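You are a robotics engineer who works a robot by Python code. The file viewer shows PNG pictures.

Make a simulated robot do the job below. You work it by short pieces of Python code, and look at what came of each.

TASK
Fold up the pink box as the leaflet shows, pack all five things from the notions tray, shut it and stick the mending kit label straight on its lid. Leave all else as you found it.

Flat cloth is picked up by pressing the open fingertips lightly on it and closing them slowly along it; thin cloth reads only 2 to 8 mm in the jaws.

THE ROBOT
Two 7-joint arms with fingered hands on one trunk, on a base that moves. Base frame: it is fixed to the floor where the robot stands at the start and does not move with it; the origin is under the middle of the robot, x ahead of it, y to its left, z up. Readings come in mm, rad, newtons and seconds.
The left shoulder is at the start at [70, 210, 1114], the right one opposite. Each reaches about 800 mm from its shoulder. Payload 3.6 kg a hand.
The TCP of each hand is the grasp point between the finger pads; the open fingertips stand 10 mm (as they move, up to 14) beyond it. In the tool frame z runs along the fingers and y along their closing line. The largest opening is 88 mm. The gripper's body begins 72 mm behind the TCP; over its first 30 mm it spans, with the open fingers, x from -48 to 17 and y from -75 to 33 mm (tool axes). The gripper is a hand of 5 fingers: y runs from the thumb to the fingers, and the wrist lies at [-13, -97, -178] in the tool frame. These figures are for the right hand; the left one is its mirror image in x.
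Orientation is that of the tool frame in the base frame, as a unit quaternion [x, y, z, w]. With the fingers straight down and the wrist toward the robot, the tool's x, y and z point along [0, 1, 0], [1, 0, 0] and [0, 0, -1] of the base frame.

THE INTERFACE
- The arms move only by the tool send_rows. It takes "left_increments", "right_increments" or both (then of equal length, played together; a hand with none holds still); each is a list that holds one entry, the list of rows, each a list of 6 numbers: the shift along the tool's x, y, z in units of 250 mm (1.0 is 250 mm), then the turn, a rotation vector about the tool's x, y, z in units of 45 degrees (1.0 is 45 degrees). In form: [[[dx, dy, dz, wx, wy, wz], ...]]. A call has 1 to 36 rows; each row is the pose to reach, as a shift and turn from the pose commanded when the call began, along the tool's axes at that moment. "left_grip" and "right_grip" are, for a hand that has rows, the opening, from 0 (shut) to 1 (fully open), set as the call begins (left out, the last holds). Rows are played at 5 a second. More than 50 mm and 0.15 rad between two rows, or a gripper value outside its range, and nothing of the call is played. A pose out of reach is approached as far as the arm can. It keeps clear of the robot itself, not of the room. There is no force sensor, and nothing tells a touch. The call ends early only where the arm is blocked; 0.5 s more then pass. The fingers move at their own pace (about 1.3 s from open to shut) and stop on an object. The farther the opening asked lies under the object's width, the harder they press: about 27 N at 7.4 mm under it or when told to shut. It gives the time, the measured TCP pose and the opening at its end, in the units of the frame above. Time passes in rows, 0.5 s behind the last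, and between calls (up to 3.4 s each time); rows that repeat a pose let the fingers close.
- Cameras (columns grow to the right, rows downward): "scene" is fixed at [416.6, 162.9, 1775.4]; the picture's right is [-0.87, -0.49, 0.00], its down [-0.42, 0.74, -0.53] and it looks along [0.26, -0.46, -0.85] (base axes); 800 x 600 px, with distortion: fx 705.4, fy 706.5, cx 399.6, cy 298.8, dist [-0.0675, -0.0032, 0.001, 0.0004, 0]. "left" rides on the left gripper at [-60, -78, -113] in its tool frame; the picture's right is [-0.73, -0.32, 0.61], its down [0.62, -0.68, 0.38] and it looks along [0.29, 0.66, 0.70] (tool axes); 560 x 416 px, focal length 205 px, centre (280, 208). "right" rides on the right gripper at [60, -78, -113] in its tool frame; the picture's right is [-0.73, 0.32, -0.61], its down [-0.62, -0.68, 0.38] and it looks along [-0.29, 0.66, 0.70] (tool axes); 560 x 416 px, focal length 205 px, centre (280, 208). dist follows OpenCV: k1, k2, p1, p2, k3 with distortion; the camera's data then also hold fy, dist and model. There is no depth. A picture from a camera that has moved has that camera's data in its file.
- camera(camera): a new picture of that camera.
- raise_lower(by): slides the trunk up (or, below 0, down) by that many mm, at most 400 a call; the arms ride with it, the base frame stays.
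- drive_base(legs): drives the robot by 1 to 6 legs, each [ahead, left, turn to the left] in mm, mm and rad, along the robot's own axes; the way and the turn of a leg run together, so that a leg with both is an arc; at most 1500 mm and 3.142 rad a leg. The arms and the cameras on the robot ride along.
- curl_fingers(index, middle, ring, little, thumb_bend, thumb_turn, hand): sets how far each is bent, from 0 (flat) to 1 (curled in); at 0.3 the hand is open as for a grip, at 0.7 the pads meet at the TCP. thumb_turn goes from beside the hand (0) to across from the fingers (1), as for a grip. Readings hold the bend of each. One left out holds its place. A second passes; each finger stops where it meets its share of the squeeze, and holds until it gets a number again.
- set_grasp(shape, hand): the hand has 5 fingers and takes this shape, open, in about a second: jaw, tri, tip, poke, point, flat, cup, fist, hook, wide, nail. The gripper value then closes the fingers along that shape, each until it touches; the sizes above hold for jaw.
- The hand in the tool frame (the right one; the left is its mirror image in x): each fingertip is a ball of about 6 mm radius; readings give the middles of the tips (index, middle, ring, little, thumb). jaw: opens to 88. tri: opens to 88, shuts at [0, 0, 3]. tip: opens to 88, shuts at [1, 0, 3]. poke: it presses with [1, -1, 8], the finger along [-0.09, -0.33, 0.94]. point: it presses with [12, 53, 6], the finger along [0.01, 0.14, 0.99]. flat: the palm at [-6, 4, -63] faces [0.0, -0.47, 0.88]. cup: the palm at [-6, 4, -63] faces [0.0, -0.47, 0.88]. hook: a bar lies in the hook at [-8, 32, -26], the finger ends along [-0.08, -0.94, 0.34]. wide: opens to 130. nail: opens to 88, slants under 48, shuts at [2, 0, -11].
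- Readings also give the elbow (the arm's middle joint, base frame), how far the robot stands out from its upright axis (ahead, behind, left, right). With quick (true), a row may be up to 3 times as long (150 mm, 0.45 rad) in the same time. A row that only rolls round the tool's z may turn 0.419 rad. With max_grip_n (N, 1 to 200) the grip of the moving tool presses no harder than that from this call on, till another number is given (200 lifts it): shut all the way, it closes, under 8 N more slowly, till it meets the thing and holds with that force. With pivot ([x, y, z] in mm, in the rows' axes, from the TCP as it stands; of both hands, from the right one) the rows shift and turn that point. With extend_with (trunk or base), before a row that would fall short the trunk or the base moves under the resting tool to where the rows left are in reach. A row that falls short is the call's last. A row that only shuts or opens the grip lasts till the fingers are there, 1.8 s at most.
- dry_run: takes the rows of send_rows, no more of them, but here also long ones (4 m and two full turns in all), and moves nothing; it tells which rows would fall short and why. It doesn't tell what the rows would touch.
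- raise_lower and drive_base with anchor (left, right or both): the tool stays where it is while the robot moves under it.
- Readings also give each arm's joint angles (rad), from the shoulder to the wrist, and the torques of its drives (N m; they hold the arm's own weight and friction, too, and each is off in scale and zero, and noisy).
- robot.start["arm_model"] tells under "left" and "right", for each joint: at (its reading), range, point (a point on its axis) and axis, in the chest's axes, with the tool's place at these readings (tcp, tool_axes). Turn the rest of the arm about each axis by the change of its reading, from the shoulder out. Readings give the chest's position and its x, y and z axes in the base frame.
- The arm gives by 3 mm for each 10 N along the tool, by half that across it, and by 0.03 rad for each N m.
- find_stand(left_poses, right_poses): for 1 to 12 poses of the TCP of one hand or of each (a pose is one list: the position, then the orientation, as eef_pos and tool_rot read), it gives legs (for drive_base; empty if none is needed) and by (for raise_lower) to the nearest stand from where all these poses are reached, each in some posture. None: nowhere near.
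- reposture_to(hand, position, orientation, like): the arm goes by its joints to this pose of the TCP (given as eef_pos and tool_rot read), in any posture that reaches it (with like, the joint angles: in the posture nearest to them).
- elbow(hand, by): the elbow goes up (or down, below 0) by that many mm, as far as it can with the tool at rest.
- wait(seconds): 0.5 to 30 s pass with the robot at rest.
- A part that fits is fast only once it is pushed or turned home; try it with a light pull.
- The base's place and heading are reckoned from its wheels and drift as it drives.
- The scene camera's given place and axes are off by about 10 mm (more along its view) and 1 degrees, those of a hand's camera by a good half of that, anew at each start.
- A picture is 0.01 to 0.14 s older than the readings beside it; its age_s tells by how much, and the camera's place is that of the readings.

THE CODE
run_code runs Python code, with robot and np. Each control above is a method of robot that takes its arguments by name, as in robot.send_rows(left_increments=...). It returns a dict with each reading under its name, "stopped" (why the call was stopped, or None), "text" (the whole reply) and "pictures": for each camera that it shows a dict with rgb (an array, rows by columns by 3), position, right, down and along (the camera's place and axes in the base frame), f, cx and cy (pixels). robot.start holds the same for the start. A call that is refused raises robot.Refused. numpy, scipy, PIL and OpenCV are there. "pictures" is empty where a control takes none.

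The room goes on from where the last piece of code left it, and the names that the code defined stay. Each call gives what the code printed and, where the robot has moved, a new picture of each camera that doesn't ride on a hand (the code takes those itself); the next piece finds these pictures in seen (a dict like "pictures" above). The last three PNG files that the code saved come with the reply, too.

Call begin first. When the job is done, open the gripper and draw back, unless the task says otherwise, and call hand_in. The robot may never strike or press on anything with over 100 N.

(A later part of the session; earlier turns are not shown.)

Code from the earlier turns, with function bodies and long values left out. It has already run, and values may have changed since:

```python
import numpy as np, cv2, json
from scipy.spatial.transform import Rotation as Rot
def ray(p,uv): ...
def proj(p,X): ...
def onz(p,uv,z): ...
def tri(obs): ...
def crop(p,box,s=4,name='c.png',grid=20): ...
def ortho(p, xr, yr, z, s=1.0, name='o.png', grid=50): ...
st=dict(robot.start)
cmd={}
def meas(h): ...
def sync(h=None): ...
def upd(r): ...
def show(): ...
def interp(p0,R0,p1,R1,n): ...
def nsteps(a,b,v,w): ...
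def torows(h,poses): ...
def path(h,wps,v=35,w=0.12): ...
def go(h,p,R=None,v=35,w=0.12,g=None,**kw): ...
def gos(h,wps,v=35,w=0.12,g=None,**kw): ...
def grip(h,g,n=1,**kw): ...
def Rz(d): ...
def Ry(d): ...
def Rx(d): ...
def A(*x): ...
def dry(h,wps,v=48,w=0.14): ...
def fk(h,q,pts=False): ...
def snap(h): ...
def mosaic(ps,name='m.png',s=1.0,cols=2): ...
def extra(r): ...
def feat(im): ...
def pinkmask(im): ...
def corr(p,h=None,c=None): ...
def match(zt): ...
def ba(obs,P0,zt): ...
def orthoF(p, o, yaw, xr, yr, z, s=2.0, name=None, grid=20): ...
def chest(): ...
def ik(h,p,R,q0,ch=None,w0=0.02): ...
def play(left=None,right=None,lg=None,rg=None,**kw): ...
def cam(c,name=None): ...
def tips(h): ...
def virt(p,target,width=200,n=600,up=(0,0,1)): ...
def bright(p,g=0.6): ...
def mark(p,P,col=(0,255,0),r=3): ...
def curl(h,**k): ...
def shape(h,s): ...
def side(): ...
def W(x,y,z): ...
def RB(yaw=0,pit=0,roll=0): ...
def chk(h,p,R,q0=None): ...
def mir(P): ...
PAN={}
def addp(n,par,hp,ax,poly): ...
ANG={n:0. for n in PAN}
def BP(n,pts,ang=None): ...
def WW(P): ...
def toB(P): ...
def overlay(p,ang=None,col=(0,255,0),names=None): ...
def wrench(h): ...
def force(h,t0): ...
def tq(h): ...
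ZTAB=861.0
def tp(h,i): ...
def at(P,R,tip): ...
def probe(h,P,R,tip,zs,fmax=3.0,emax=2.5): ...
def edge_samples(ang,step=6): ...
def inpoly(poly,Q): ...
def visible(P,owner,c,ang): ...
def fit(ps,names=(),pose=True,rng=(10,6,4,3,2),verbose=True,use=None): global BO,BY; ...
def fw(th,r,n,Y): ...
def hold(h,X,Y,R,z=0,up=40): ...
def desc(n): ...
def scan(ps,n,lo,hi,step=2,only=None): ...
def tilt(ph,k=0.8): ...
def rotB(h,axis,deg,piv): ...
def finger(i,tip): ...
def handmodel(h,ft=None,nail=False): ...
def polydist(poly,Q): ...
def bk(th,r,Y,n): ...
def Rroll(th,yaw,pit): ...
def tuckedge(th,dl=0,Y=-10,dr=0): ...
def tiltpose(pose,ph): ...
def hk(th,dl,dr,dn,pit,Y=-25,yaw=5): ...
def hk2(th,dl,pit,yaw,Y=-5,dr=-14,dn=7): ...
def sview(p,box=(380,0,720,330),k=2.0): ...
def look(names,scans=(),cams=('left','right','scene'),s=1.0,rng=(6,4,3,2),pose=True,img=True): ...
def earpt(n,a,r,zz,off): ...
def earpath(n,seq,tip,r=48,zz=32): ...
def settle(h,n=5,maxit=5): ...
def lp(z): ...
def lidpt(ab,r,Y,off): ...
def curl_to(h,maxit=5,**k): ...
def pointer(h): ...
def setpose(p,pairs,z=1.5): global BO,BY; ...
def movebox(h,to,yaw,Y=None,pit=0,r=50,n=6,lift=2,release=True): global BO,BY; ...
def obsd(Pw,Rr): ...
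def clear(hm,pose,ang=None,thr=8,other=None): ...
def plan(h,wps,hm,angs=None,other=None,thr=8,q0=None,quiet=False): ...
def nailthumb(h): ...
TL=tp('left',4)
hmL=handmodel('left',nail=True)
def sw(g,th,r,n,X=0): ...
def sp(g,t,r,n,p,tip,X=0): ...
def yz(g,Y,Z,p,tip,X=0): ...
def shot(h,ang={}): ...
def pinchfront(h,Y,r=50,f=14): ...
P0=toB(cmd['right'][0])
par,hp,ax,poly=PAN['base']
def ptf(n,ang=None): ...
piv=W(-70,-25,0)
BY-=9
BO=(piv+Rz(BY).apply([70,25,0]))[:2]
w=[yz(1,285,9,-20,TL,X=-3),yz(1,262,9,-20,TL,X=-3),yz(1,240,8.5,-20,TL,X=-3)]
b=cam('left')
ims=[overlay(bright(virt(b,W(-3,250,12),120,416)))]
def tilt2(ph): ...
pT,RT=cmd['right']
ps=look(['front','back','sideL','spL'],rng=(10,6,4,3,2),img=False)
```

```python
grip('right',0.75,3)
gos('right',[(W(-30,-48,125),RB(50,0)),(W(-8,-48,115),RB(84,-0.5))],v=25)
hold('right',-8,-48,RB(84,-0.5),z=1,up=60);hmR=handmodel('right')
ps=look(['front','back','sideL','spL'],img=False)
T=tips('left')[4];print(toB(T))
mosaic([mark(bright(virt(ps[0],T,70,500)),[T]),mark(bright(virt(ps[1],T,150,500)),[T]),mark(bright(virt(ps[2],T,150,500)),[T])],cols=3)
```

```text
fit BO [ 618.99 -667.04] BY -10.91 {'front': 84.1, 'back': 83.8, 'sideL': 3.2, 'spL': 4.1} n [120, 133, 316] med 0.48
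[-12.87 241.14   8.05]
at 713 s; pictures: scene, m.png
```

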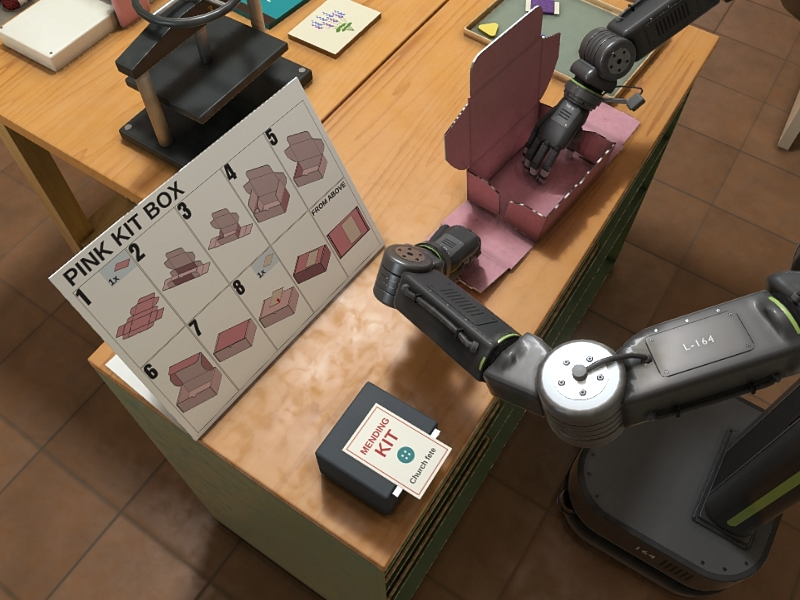

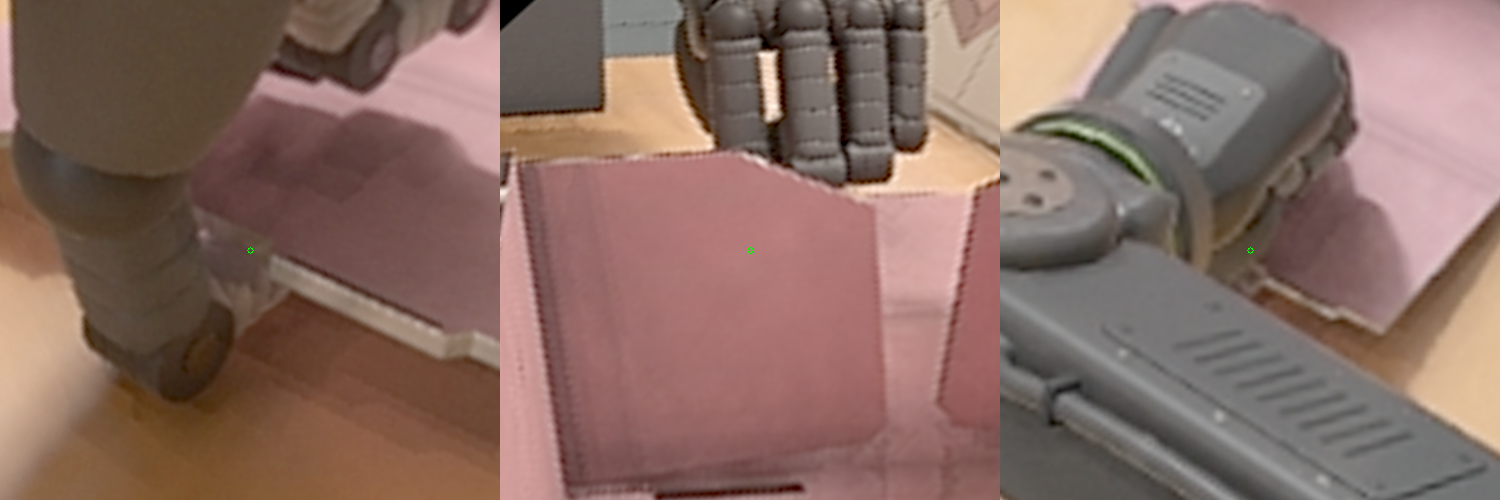

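```python
def inpt(s,side,spn,r,off,X=0):
    g=1 if s=='L' else -1
    return WW(BP('in'+s,[(X,g*(185.5+r),-off)],{**ANG,'side'+s:side,'sp'+s:spn})[0])
seq=[(6,4,-20),(15,6,-18),(28,7,-14),(40,7,-8),(50,7,-2)]
w=[at(inpt('L',a,b_,55,8.3,-12),RB(-84,p),TL) for a,b_,p in seq]
assert plan('left',w,hmL,[{'sideL':a,'spL':b_} for a,b_,p in seq],(hmR,meas('right')),thr=5)
gos('left',w,v=7,w=0.05);ANG.update(sideL=50,spL=7)
ps=look(['sideL','spL'],rng=(14,10,6,4,3,2),img=True)
```

```text
0 [ -8. 214.  12.] q [ 1.   0.9 -1.2  1.2  2.3 -1.2 -1.5] e0 m0.19 {'thT-inL': 0, 'th-inL': 2}
1 [ -8. 209.  36.] q [ 1.1  0.9 -1.2  1.3  2.2 -1.2 -1.4] e0 m0.20 {'thT-inL': 0, 'th-inL': 5}
2 [ -8. 197.  63.] q [ 1.2  0.9 -1.3  1.4  2.2 -1.2 -1.3] e0 m0.21 {'thT-inL': 0}
3 [ -8. 181.  83.] q [ 1.3  0.9 -1.4  1.5  2.1 -1.2 -1.2] e0 m0.24 {'thT-inL': 0}
4 [ -8. 165.  96.] q [ 1.5  0.9 -1.5  1.5  2.1 -1.2 -1. ] e0 m0.25 {'thT-inL': 0}
fit BO [ 619.82 -666.57] BY -10.92 {'sideL': 47.0, 'spL': 11.2} n [139, 158, 215] med 0.51
at 718 s; pictures: scene, m.png
```

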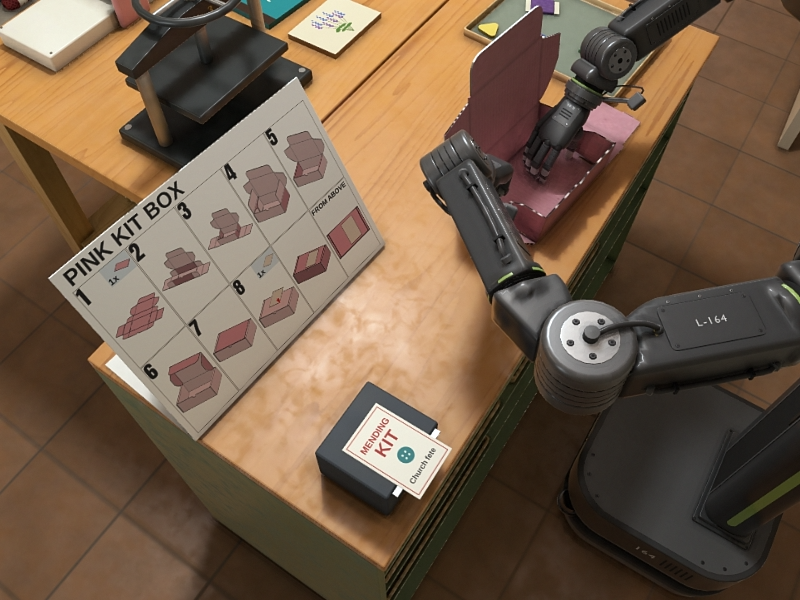

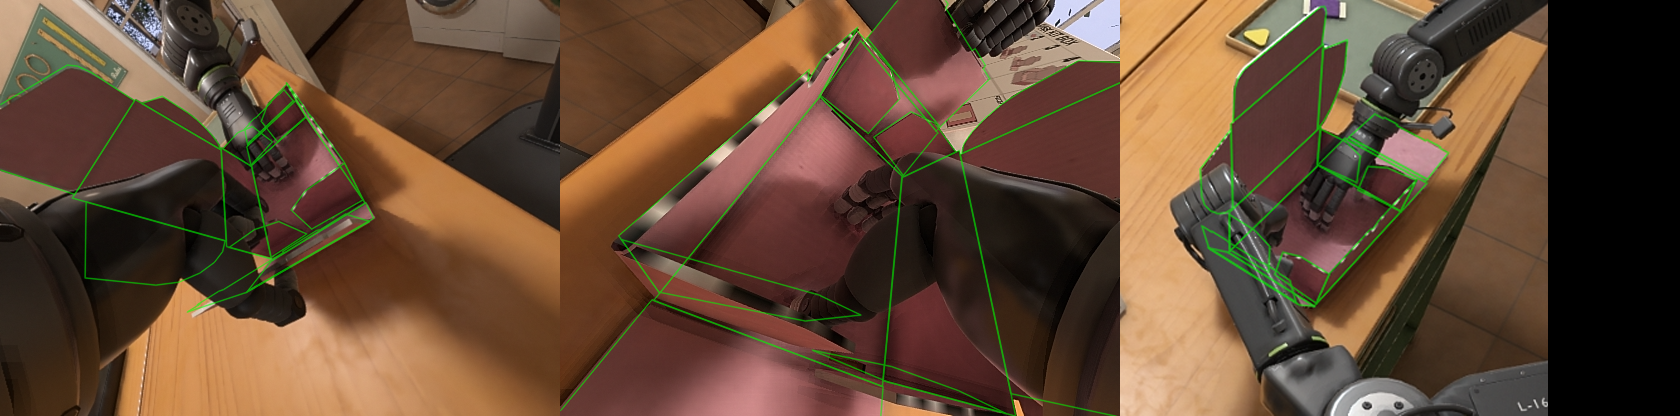

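```python
seq=[(60,11,0),(75,11,0),(90,12,0),(91,22,0),(91,32,0),(91,42,-4),(91,50,-6),(91,58,-8),(91,64,-8)]
w=[at(inpt('L',a,b_,54,8.3,-12),RB(-84,p),TL) for a,b_,p in seq]
print(plan('left',w,hmL,[{'sideL':a,'spL':b_} for a,b_,p in seq],(hmR,meas('right')),thr=5))
gos('left',w[:4],v=7,w=0.05);ANG.update(sideL=90,spL=22)
ps=look(['sideL','spL','front','back'],rng=(10,6,4,3,2),img=True)
```

```text
0 [ -8. 138. 109.] q [ 1.5  0.8 -1.5  1.6  2.  -1.1 -0.9] e0 m0.27 {'thT-inL': 0}
1 [ -8. 105. 119.] q [ 1.6  0.7 -1.6  1.6  2.  -1.1 -0.8] e0 m0.30 {'thT-inL': 0}
2 [ -8.  69. 120.] q [ 1.6  0.7 -1.6  1.6  2.  -1.1 -0.8] e0 m0.34 {'thT-inL': 0}
3 [ -8.  48. 111.] q [ 1.5  0.6 -1.6  1.6  2.  -1.  -0.7] e0 m0.37 {'thT-inL': 0}
4 [-8. 34. 96.] q [ 1.5  0.6 -1.6  1.6  1.9 -1.  -0.7] e0 m0.39 {'thT-inL': 0}
5 [-8. 25. 80.] q [ 1.4  0.6 -1.5  1.6  1.9 -1.  -0.7] e0 m0.44 {'thT-inL': 0}
6 [-8. 22. 65.] q [ 1.4  0.6 -1.5  1.6  1.9 -1.  -0.8] e0 m0.46 {'thT-inL': 0, 'th-inL': 1, 'mid-OTHER': 0, 'idx-OTHER': 4}
7 [-8. 24. 50.] q [ 1.3  0.6 -1.4  1.6  1.9 -0.9 -0.8] e0 m0.47 {'thT-inL': -5, 'th-inL': -5, 'mid-OTHER': -3, 'idx-OTHER': 2}
8 [-8. 28. 39.] q [ 1.2  0.6 -1.4  1.6  1.9 -0.9 -0.8] e0 m0.47 {'thT-inL': -7, 'th-inL': -7, 'mid-OTHER': -3, 'idx-OTHER': 2}
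True
fit BO [ 619.  -666.6] BY -10.77 {'sideL': 90.4, 'spL': 20.9, 'front': 84.6, 'back': 83.8} n [142, 65, 190] med 0.45
at 723 s; pictures: scene, m.png
```

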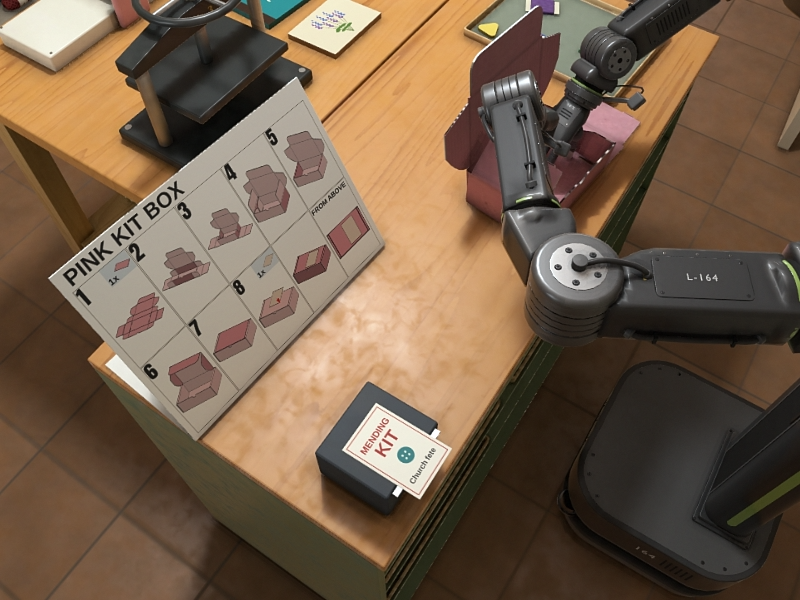

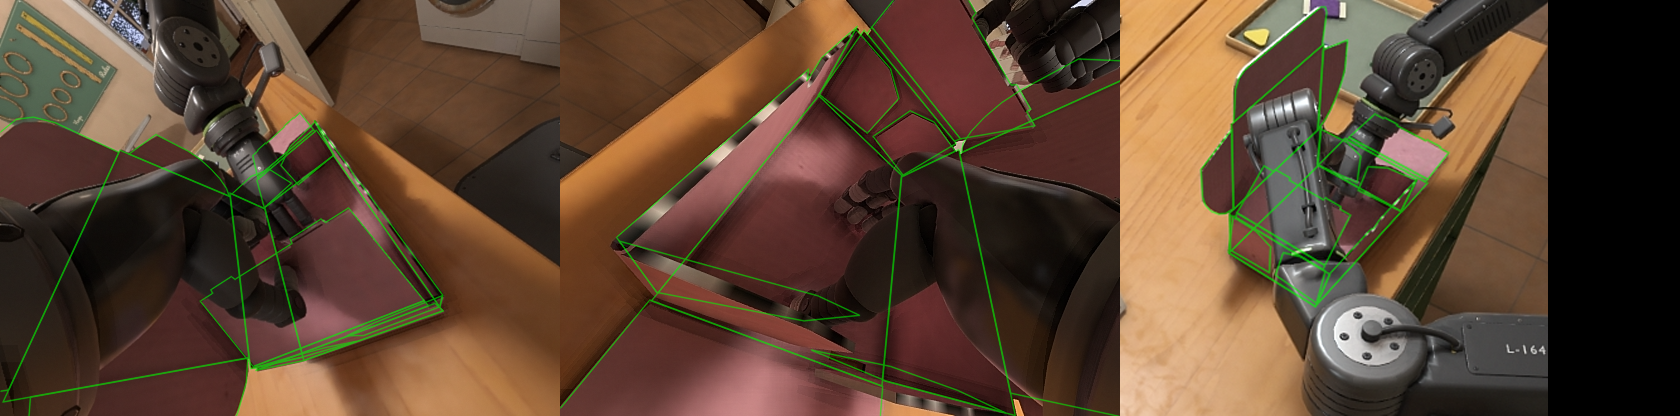

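```python
gos('left',w[4:7],v=6,w=0.05);ANG.update(sideL=90,spL=50)
ps=look(['sideL','spL'],rng=(10,6,4,3,2),img=True)
rel=[at(inpt('L',a,b_,54,o,-12),RB(-84,p),TL) for a,b_,o,p in [(88,42,8.3,-4),(80,34,8.3,0),(70,28,10,0),(60,24,16,0)]]
gos('left',rel+[(rel[-1][0]+A(0,30,30),rel[-1][1])],v=10)
ANG.update(sideL=63,spL=26)
ps=look(['sideL','spL'],[('sideL',50,90),('spL',10,45)],rng=(10,6,4,3,2),img=False)
mosaic([overlay(p) if p['h']!='scene' else sview(p,k=1.26) for p in ps],'m2.png',cols=3)
```

```text
fit BO [ 619.12 -665.92] BY -10.79 {'sideL': 90.9, 'spL': 48.8} n [118, 62, 201] med 0.52
scan sideL 66.0 score 8.3 median 2.9
scan spL 26.0 score 6.1 median 2.8
fit BO [ 618.35 -665.22] BY -11.04 {'sideL': 65.7, 'spL': 25.2} n [143, 139, 184] med 0.48
at 730 s; pictures: scene, m.png, m2.png
```

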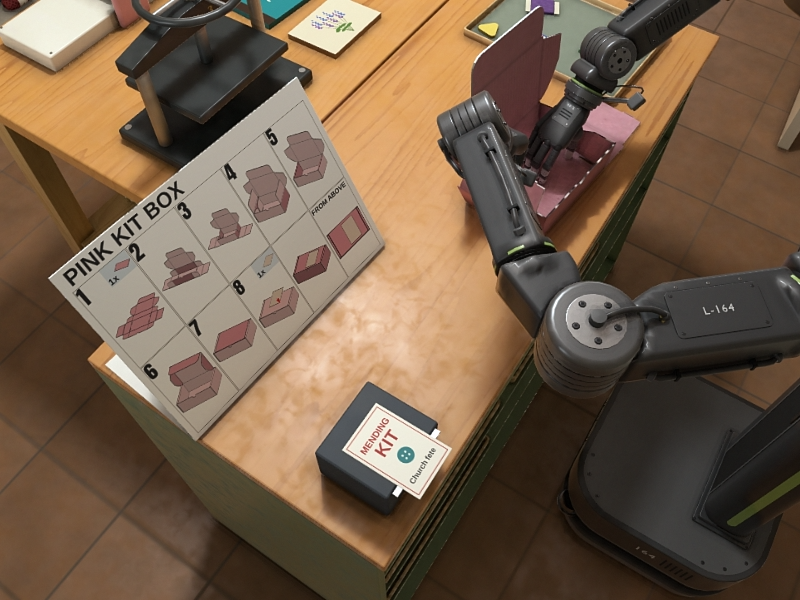

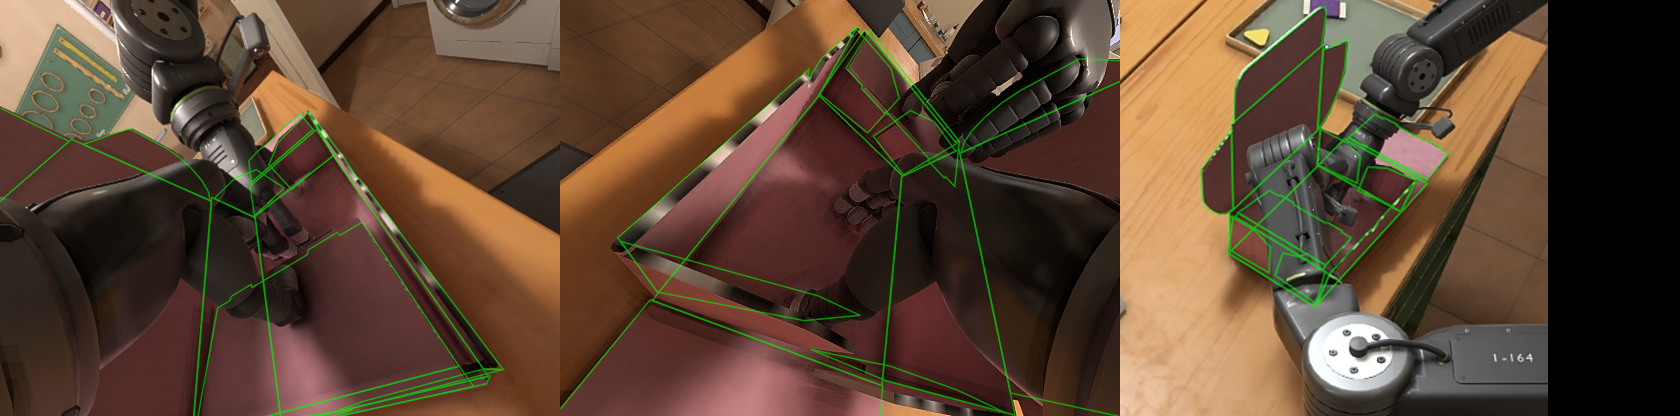

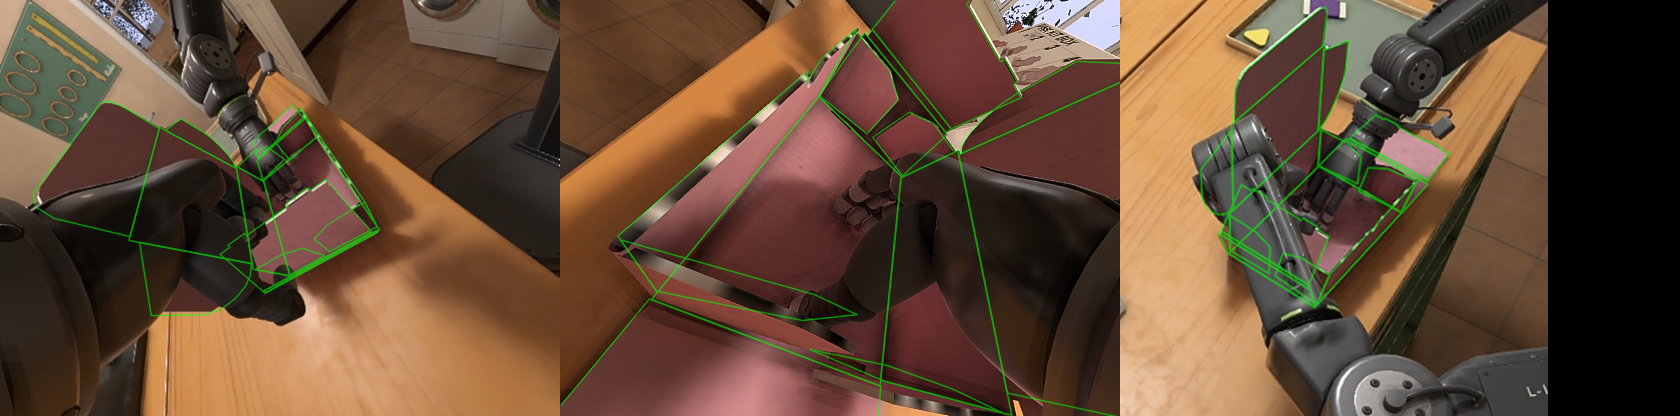

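```python
gos('left',[(cmd['left'][0]+A(0,30,15),None)])
shape('left','jaw');grip('left',0.64,6,max_grip_n=200);print(settle('left'));hmL=handmodel('left')
def jawtips(h,g):
    f=A([5,6,3],[-9,6,3],[-23,6,0],[-36,8,-10],[0,-7,3])*(1-g)+A([5,49,2],[-9,50,3],[-23,50,0],[-36,48,-16],[0,-50,1])*g
    if h=='left': f[:,0]*=-1
    return f
def rollpose(s,side,spn,r,ht,X=-10,extra=0):
    g=1 if s=='L' else -1;ang={**ANG,'side'+s:side,'sp'+s:spn}
    F=BP('in'+s,[(X,g*(185.5+r),-7)],ang)[0];T=BP('side'+s,[(X,g*(108+ht),-8)],ang)[0]
    d=np.linalg.norm(F-T);pit=-np.degrees(np.arcsin((F[2]-T[2])/d));R=RB(-90*g,pit)
    return (WW((F+T)/2)-R.apply([0,0,2.7]),R),max(0,(d+extra-13)/87),pit
def fingpose(s,side,spn,r,off,pit,g_,X=-10):
    g=1 if s=='L' else -1
    return at(inpt(s,side,spn,r,off,X),RB(-90*g,pit),A(0,6+43.5*g_,3))
seq1=[(66,25,25),(66,25,7),(78,27,7),(90,30,7),(91,38,7),(91,45,7),(91,50,7)]
w1=[fingpose('L',a,b_,45,o,-13,0.64) for a,b_,o in seq1]
print(plan('left',w1,hmL,[{'sideL':a,'spL':b_} for a,b_,o in seq1],(hmR,meas('right')),thr=5))
seq2=[(50,45,55),(56,44,54),(62,43,51),(68,43,47),(74,43,43),(80,44,38),(85,45,33),(89,46,29)]
for b_,r,ht in seq2:
    ps_,g_,pit=rollpose('L',91,b_,r,ht);print(b_,round(g_,2),round(pit),end=' ');plan('left',[ps_],handmodel('left',jawtips('left',g_)),[{'sideL':91,'spL':b_}],(hmR,meas('right')),thr=4)
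```

```text
[[ -4.8  34.6   3.7]
 [  8.6  34.1   3.3]
 [ 22.9  34.7   0.6]
 [ 35.2  32.8  -9.9]
 [ -0.6 -34.9   2.8]]
0 [-10. 173. 120.] q [ 1.4  0.9 -1.4  1.4  2.3 -1.3 -1.3] e0 m0.16 {}
1 [-10. 157. 112.] q [ 1.4  0.9 -1.4  1.4  2.3 -1.2 -1.3] e0 m0.20 {'ringT-inL': 1, 'midT-inL': 0, 'mid-inL': 4, 'idx-inL': 3, 'idxT-inL': -1}
2 [-10. 130. 111.] q [ 1.4  0.8 -1.4  1.5  2.2 -1.2 -1.2] e0 m0.24 {'ringT-inL': 1, 'idxT-inL': -1, 'midT-inL': 0}
3 [-10. 103. 102.] q [ 1.3  0.8 -1.4  1.5  2.2 -1.1 -1.2] e0 m0.28 {'ringT-inL': 2, 'idxT-inL': -1, 'midT-inL': 0}
4 [-10.  94.  90.] q [ 1.3  0.7 -1.4  1.5  2.1 -1.1 -1.1] e0 m0.30 {'ringT-inL': 2, 'idxT-inL': -1, 'midT-inL': 0}
5 [-10.  91.  79.] q [ 1.3  0.7 -1.4  1.5  2.1 -1.1 -1.2] e0 m0.31 {'ringT-inL': 3, 'idxT-inL': 0, 'midT-inL': 0}
6 [-10.  90.  70.] q [ 1.2  0.7 -1.3  1.5  2.1 -1.1 -1.2] e0 m0.31 {'ringT-inL': 3, 'idxT-inL': 0, 'midT-inL': 0}
True
50 0.56 -17 0 [-10.  86.  68.] q [ 1.2  0.7 -1.3  1.5  2.1 -1.1 -1.2] e0 m0.32 {'thT-efL': 1, 'thT-sideL': 0, 'ringT-inL': 2, 'idxT-inL': 0, 'midT-inL': 0}
56 0.51 -10 0 [-10.  87.  63.] q [ 1.3  0.7 -1.4  1.5  2.1 -1.1 -1.1] e0 m0.34 {'thT-efL': 1, 'thT-sideL': 0, 'ringT-inL': 2, 'idxT-inL': 0, 'midT-inL': 0}
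62 0.47 -4 0 [-10.  89.  57.] q [ 1.3  0.7 -1.5  1.5  2.  -1.1 -1.1] e0 m0.34 {'thT-efL': 1, 'thT-sideL': 0, 'ringT-inL': 2, 'idxT-inL': 0, 'midT-inL': 0}
68 0.41 1 0 [-10.  91.  51.] q [ 1.4  0.7 -1.5  1.5  2.  -1.1 -1. ] e0 m0.33 {'thT-efL': 1, 'thT-sideL': 0, 'ringT-inL': 2, 'idxT-inL': 0, 'midT-inL': 0}
74 0.35 5 0 [-10.  94.  45.] q [ 1.4  0.7 -1.6  1.5  1.9 -1.1 -1. ] e0 m0.32 {'thT-efL': 2, 'thT-sideL': 0, 'ringT-inL': 1, 'idxT-inL': -1, 'midT-inL': 0}
80 0.27 9 0 [-10.  97.  40.] q [ 1.4  0.6 -1.6  1.5  1.9 -1.1 -0.9] e0 m0.32 {'thT-efL': 2, 'thT-sideL': 0, 'ringT-inL': 1, 'idxT-inL': -1, 'midT-inL': 0}
85 0.19 10 0 [-10. 100.  35.] q [ 1.4  0.6 -1.6  1.5  1.8 -1.1 -0.9] e0 m0.31 {'thT-efL': 2, 'thT-sideL': 0, 'ringT-inL': 0, 'idxT-inL': -1, 'midT-inL': 0}
89 0.12 10 0 [-10. 104.  31.] q [ 1.4  0.6 -1.6  1.5  1.8 -1.1 -0.9] e0 m0.31 {'thT-efL': 2, 'thT-sideL': 0, 'litT-inL': 4, 'ringT-inL': 0, 'idxT-inL': -1, 'midT-inL': 0}
at 735 s; pictures: scene
```

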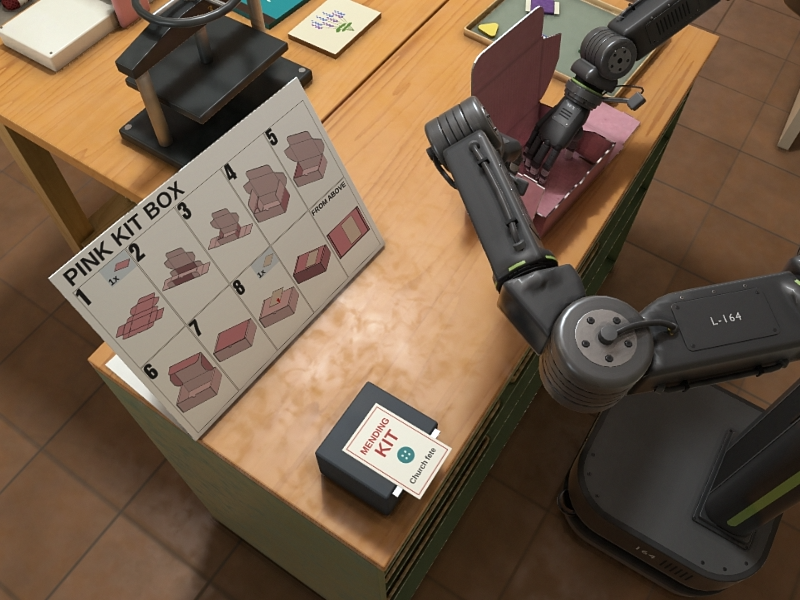

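```python
gos('left',w1[:1],v=20);gos('left',w1[1:],v=7)
def roll(h,seq,X=-10):
    s='L' if h=='left' else 'R'
    for b_,r,ht in seq:
        ps_,g_,pit=rollpose(s,91,b_,r,ht,X);gos(h,[ps_],v=4,w=0.06,g=g_)
    ANG['side'+s]=90;ANG['sp'+s]=b_
roll('left',seq2[:4]);print(toB(tips('left')))
ps=look(['sideL','spL','front','back'],rng=(10,6,4,3,2),img=True)
```

```text
[[-16.46  68.09  49.98]
 [ -2.08  65.49  52.11]
 [ 11.5   71.19  54.36]
 [ 24.6   69.26  64.89]
 [-11.   111.59  52.56]]
fit BO [ 620.73 -665.66] BY -11.05 {'sideL': 90.6, 'spL': 67.5, 'front': 84.5, 'back': 86.2} n [103, 115, 199] med 0.49
at 745 s; pictures: scene, m.png
```

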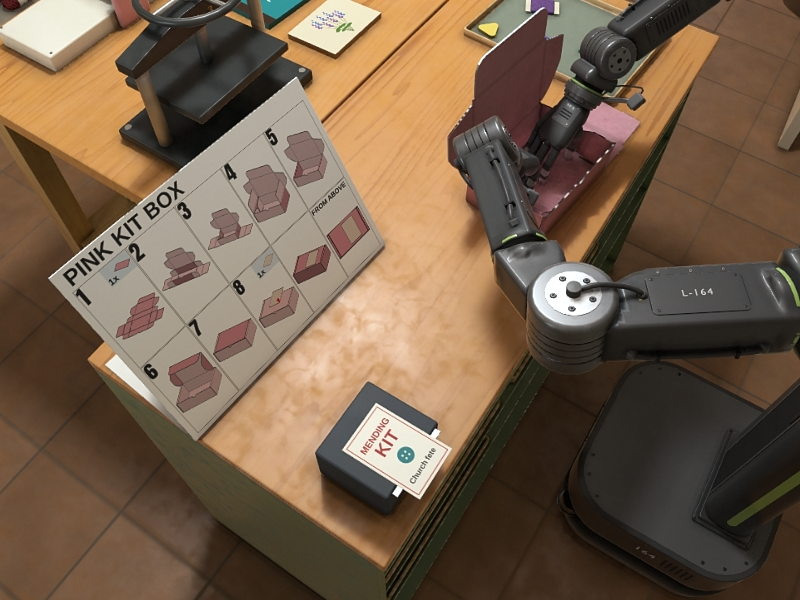

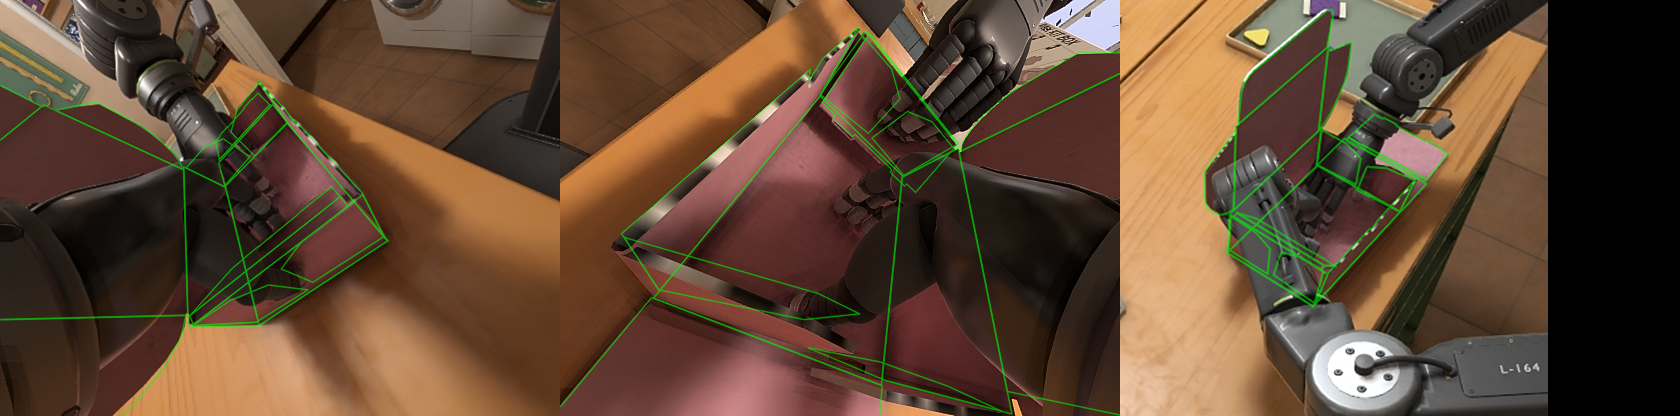

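```python
ims=[]
def tabview(c,s):
    g=1 if s=='L' else -1;p=cam(c);ims.append(bright(virt(p,W(-10,g*100,25),170,560),.6));return p
roll('left',seq2[4:6]);tabview('right','L');print(toB(tips('left'))[[0,1,4]])
roll('left',seq2[6:]);tabview('right','L');print(toB(tips('left'))[[0,1,4]],st['left_grip_width'])
grip('left',0,5,max_grip_n=200);tabview('right','L');print(toB(tips('left'))[[0,1,4]],st['left_grip_width'])
mosaic(ims,cols=3)
```

```text
[[-16.33  83.43  38.08]
 [ -1.43  81.18  37.44]
 [-10.19 112.56  42.02]]
[[-15.1   86.87  35.21]
 [  0.38  83.28  34.98]
 [ -9.16 112.06  39.66]] 17.4
[[-16.82  88.88  34.31]
 [ -0.42  87.36  34.76]
 [-10.29 111.75  39.44]] 17.3
at 751 s; pictures: scene, m.png
```

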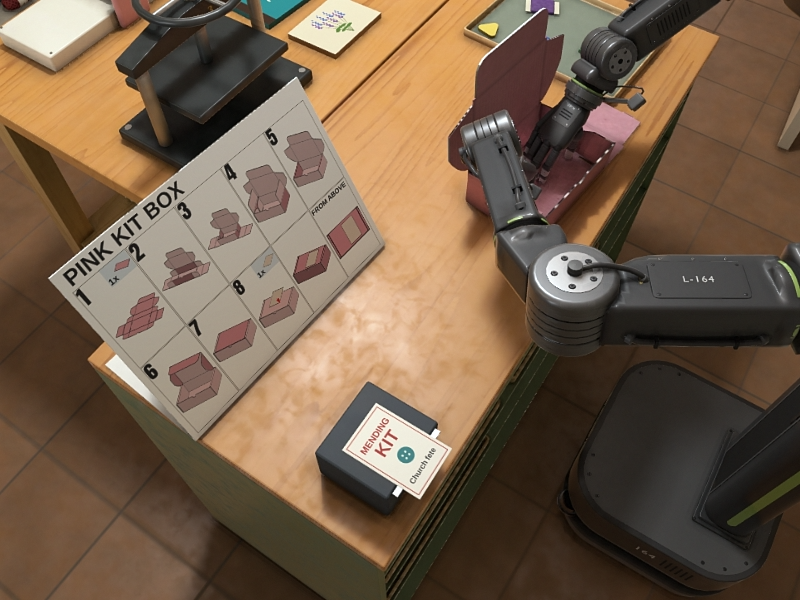

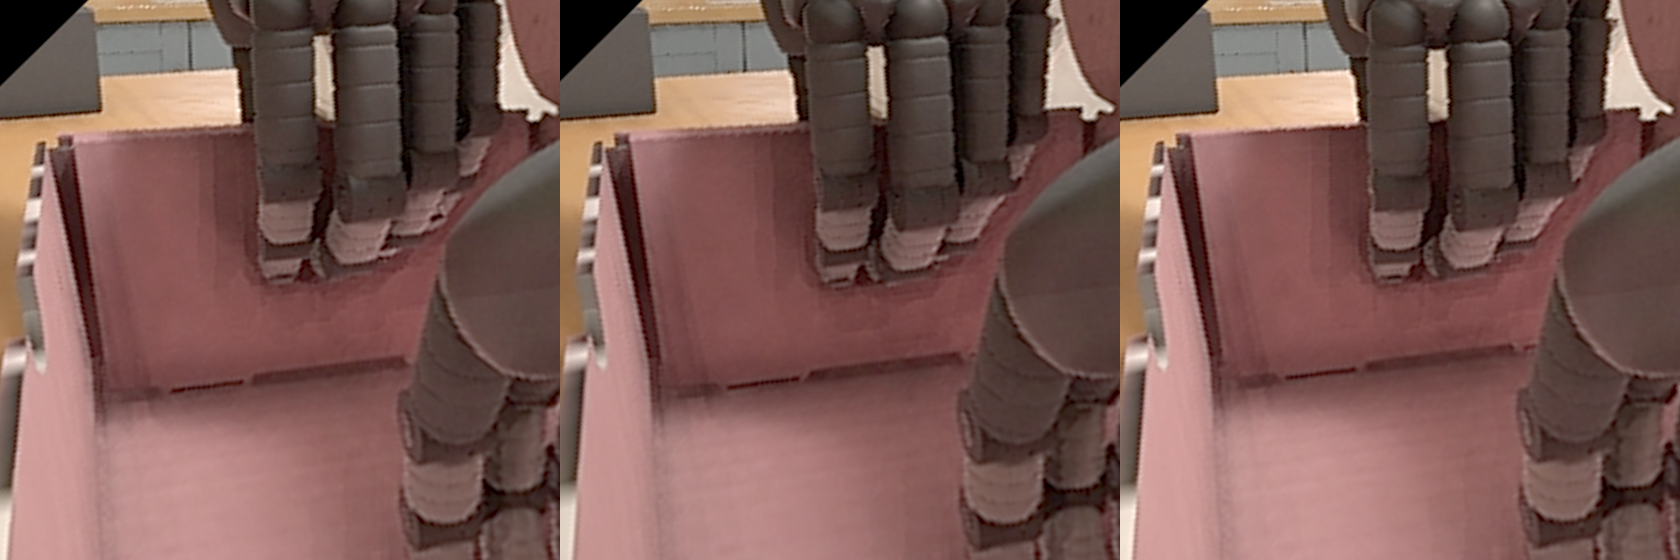

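```python
grip('left',0,8);show();print(toB(tips('left')),st['left_bend'],st['left_fingertips'])
ANG['spL']=85
ps=look(['sideL','spL','front','back'],rng=(6,4,3,2),img=False)
mosaic([overlay(bright(virt(ps[1],W(-20,100,25),150,700),.6),names=['base','inL','spL','sideL']),overlay(bright(virt(ps[0],W(-40,108,45),150,700),.6),names=['base','inL','spL','sideL'])])
print(BP('inL',[(0,255.5)]))
```

```text
left [ 631.3 -562.4  899.8] err [ 0.54 -0.25  7.51] rot [-0.57 -0.14 -0.03] w 14.3 q [ 1.47  0.64 -1.67  1.52  1.88 -1.09 -0.93]
right [ 605.3 -713.7  872.4] err [ 3.32 -0.52 10.4 ] rot [ 0.12 -0.52 -0.01] w 65.7 q [ 1.62  0.63 -2.02  1.7   1.89 -0.53 -0.52]
[[-14.71  95.06  35.69]
 [  0.79  94.07  36.2 ]
 [ 12.77  94.07  39.9 ]
 [ 25.84  89.74  46.54]
 [ -9.13 111.16  40.69]] [0.7, 0.69, 0.69, 0.67, 0.63, 1.0] [[-5.3, 8.7, 1.7], [10.2, 9.6, 1.1], [22.2, 9.0, -2.5], [35.3, 12.2, -9.7], [0.3, -8.0, -0.6]]
fit BO [ 621.19 -666.31] BY -11.01 {'sideL': 90.8, 'spL': 74.0, 'front': 84.1, 'back': 86.7} n [102, 97, 177] med 0.48
[[ 0.   64.54 14.24]]
at 754 s; pictures: scene, m.png
```

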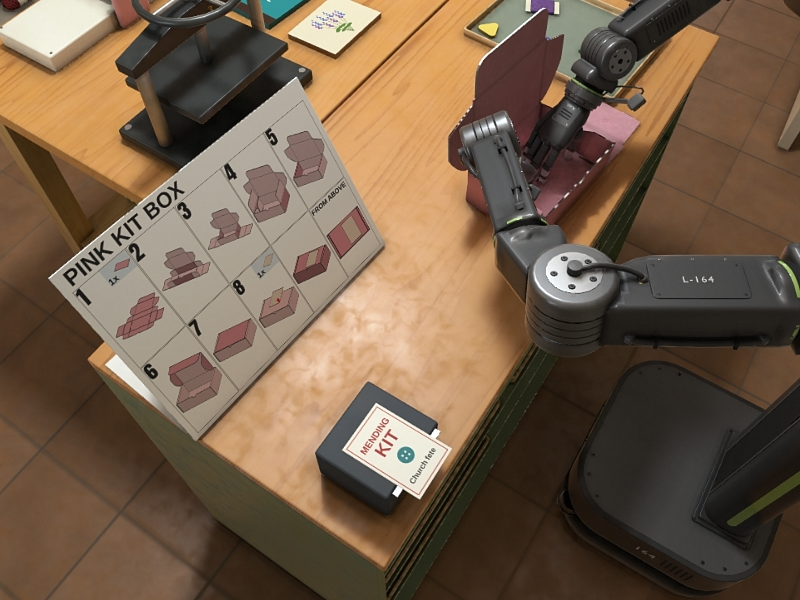

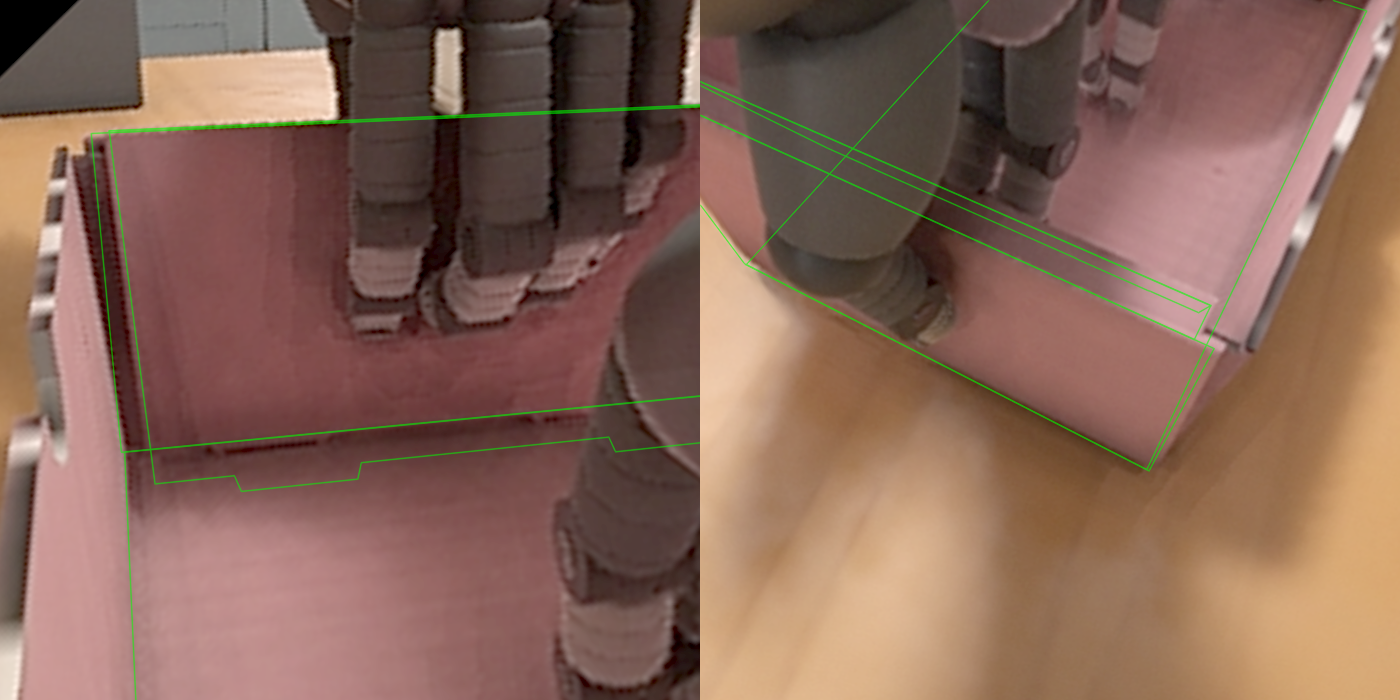

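```python
v=virt(ps[1],W(-20,100,25),150,700);print([toB(onz(v,u,ZTAB+2.5)) for u in [(222,452),(318,442),(160,456),(450,425)]])
go('left',cmd['left'][0]+A(0,0,5),v=3);grip('left',0,3);print(toB(tips('left'))[[0,1,4]])
grip('left',0.3,5);grip('left',0.55,4)
go('left',cmd['left'][0]+A(0,0,75),v=15)
ANG.update(sideL=90,spL=90)
ps=look(['sideL','front','back'],rng=(6,4,3,2),img=False)
mosaic([overlay(bright(virt(ps[1],W(-20,100,25),150,700),.6),names=['base','inL','spL','sideL']),overlay(bright(virt(ps[0],W(-10,108,45),200,700),.6),names=['base','inL','spL','sideL'])])
```

```text
[array([-48.3 , 101.56,   2.5 ]), array([-26.91, 101.79,   2.5 ]), array([-61.67, 102.52,   2.5 ]), array([  4.21, 103.65,   2.5 ])]
[[-18.02  96.1   35.3 ]
 [ -0.32  94.64  35.47]
 [-10.01 111.3   39.62]]
fit BO [ 621.11 -665.39] BY -11.10 {'sideL': 90.2, 'front': 84.5, 'back': 86.6} n [124, 92, 174] med 0.46
at 761 s; pictures: scene, m.png
```

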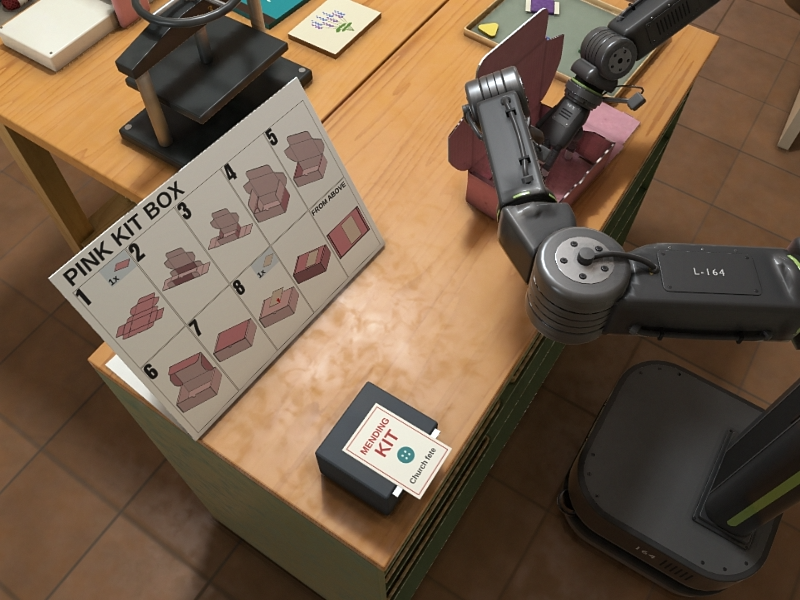

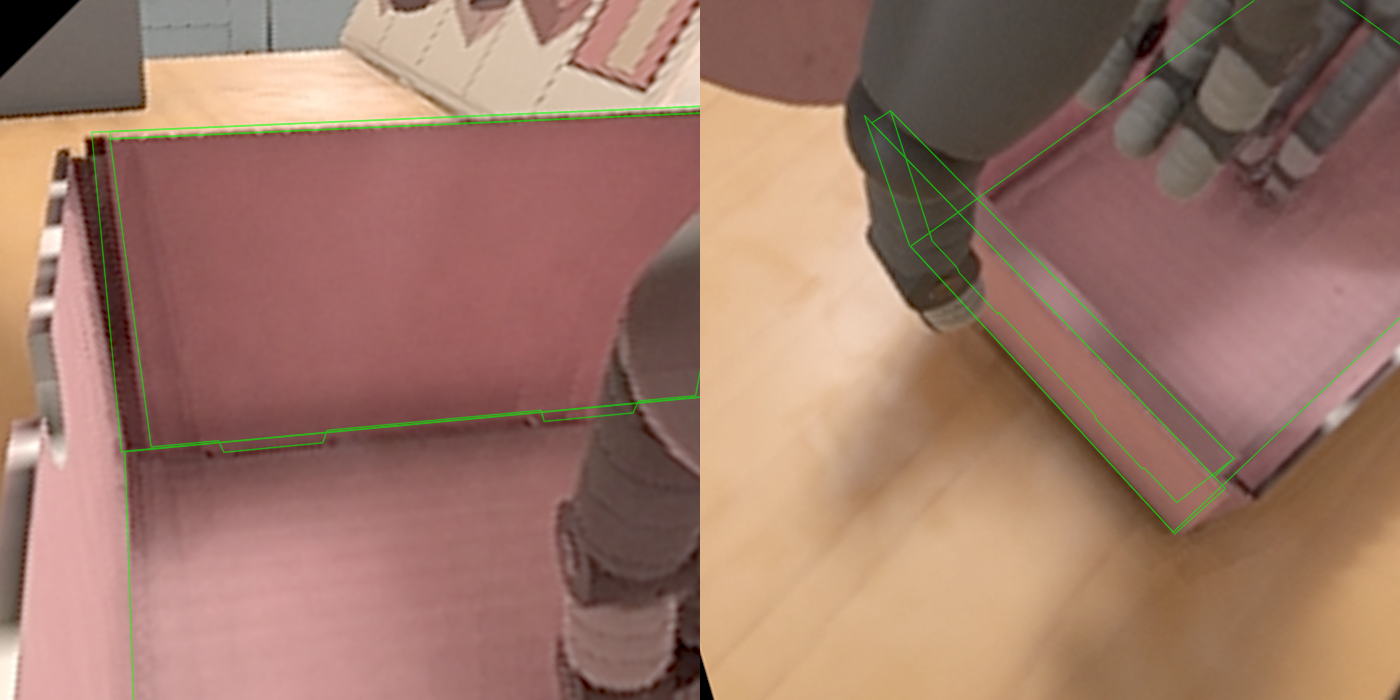

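```python
gos('right',[(cmd['right'][0]+A(0,0,25),None),(W(-8,-48,115),RB(84,0)),(W(-20,-150,150),RB(55,5))],v=25)
shape('left','tri');grip('left',0.45,5);print(settle('left'));hmL=handmodel('left')
ps=look(['front','back'],img=False)
print(clear(hmL,(W(-5,104.5,52),RB(-90,0))))
def slide_by_wall(h,to,yaw,z=52,X=-5):
    global BO,BY
    g=1 if h=='left' else -1
    gos(h,[(W(X,g*104.5,110),RB(-90*g)),(W(X,g*104.5,z),RB(-90*g))],v=15)
    grip(h,0,6,max_grip_n=14)
    BO0=BO.copy();BY0=BY;wps=[]
    for s_ in np.linspace(0,1,6):
        BO=BO0+(np.array(to,float)-BO0)*s_;BY=BY0+(yaw-BY0)*s_
        wps.append((W(X,g*104.5,z+2),RB(-90*g)))
    gos(h,wps+[(W(X,g*104.5,z),RB(-90*g))],v=8,w=0.03)
    grip(h,0.45,4,max_grip_n=200);go(h,cmd[h][0]+A(0,0,65),v=20)
slide_by_wall('left',(612,-592),-5)
gos('left',[(W(-40,70,150),RB(-30,5))],v=25)
ps=look(['front','back','lid','efR','ebR'],[('efR',80,110)],rng=(14,10,6,4,3,2),img=True)
```

```text
[[ -6.6  25.7   3.1]
 [  7.7  24.7   3.6]
 [ 20.3  -6.  -46.1]
 [ 31.   -7.5 -52. ]
 [ -0.7 -25.3   1.8]]
fit BO [ 619.1  -666.41] BY -10.92 {'front': 85.2, 'back': 86.1} n [180, 170, 241] med 0.48
{'ringT-sideL': 6, 'ring-sideL': 6, 'ringT-spL': 5, 'ring-spL': 5, 'ringT-inL': 5, 'ring-inL': 5}
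scan efR 96.0 score 6.1 median 4.1
fit BO [ 610.96 -589.69] BY -5.45 {'front': 85.9, 'back': 86.3, 'lid': -1.2, 'efR': 91.4, 'ebR': 85.1} n [166, 198, 173] med 0.48
at 782 s; pictures: scene, m.png
```

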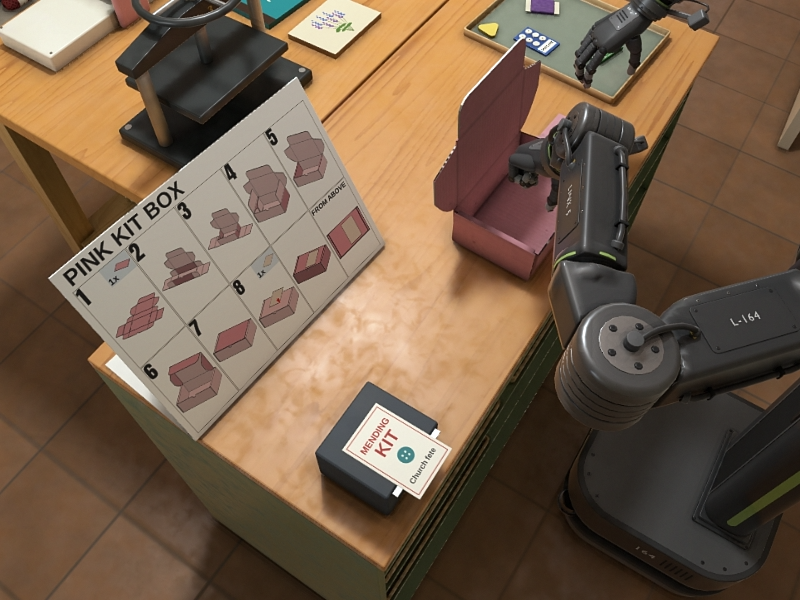

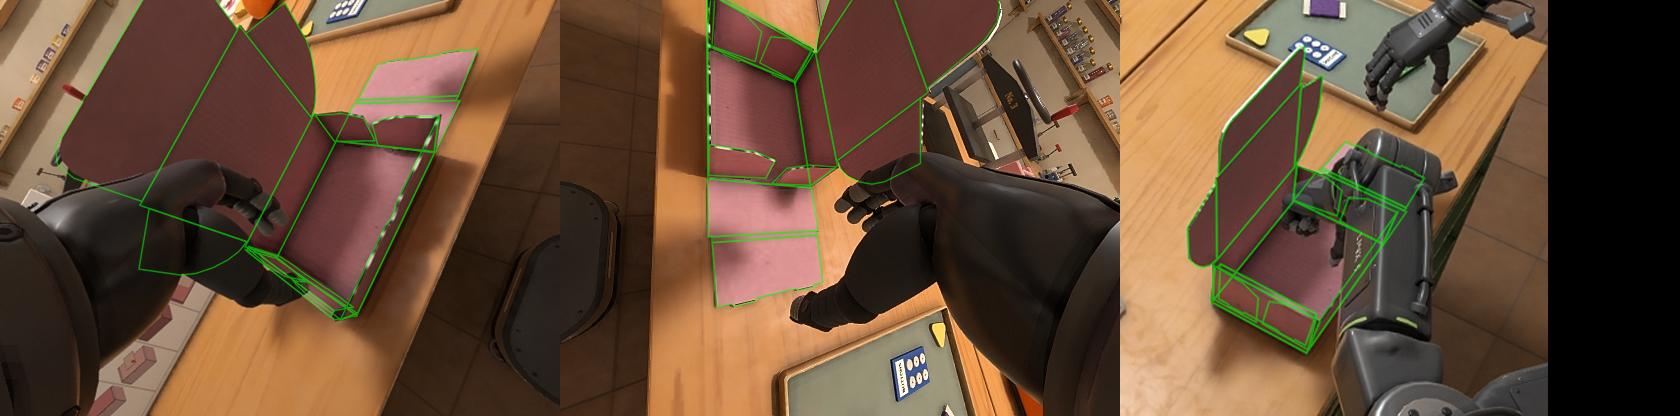

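```python
gos('right',[(W(-10,-260,120),RB(85,0))],v=30)
nailthumb('right');TR=tp('right',4);hmR=handmodel('right',nail=True)
w=[yz(-1,290,50,-10,TR,X=-3),yz(-1,285,10,-20,TR,X=-3)]
assert plan('right',w,hmR,thr=6)
gos('right',w,v=15);show();sync('right')
th=ANG['front'];Rg=RB(0,(th-90)*0.7);chk('left',fw(th,50,0,22),Rg)
gos('left',[(fw(th,115,0,22),Rg),(fw(th,50,0,22),Rg)],v=20);grip('left',0,6,max_grip_n=14)
pT,RT=cmd['left']
gos('left',[tilt2(p) for p in [5,10,15]],v=6,w=0.04);ANG['base']=15
ps=look(['base','front','back','sideR'],rng=(14,10,6,4,3,2),img=True)
print(toB(tips('right')[4]),BP('inR',[(-63,-252.5),(-5,-252.5),(63,-252.5)]))
```

```text
right [[4.0, -4.6, -47.9], [-7.7, -3.1, -39.3], [-20.9, -6.0, -45.9], [-30.9, -6.7, -51.4], [0.9, -25.0, -10.6]] [1.0, 0.93, 0.95, 0.96, 0.43, 1.0]
0 [  -2. -264.   44.] q [ 1.2  1.  -1.4  1.6  2.1 -1.  -1.2] e0 m0.40 {}
1 [  -2. -258.    9.] q [ 0.8  0.9 -1.   1.5  2.2 -1.1 -1.4] e0 m0.33 {'thT-table': 2, 'th-table': 2}
left [ 578.2 -518.1 1011.2] err [-0.05  0.68  0.2 ] rot [-0.43 -0.1  -0.16] w 38.5 q [ 1.7   1.01 -1.65  2.2   1.28 -1.11  0.73]
right [ 587.9 -846.5  870.3] err [ 3.54 -0.29  0.71] rot [0.06 0.12 0.12] w 26.9 q [ 1.31  0.99 -1.75  1.5   2.59 -0.89 -1.65]
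left [ 540.54 -560.87  911.87] q [ 1.77  0.64 -2.14  2.36  0.64 -1.32  1.94] err 0.0 margin 0.09 elbow [ 465.45 -275.69 1210.61]
fit BO [ 606.78 -591.05] BY -7.87 {'base': 15.5, 'front': 85.2, 'back': 86.1, 'sideR': 1.2} n [126, 88, 256] med 0.47
[  15.99 -282.23    9.9 ] [[ -57.36 -252.47   39.86]
 [  -1.47 -252.47   24.36]
 [  64.06 -252.47    6.18]]
at 801 s; pictures: scene, m.png
```

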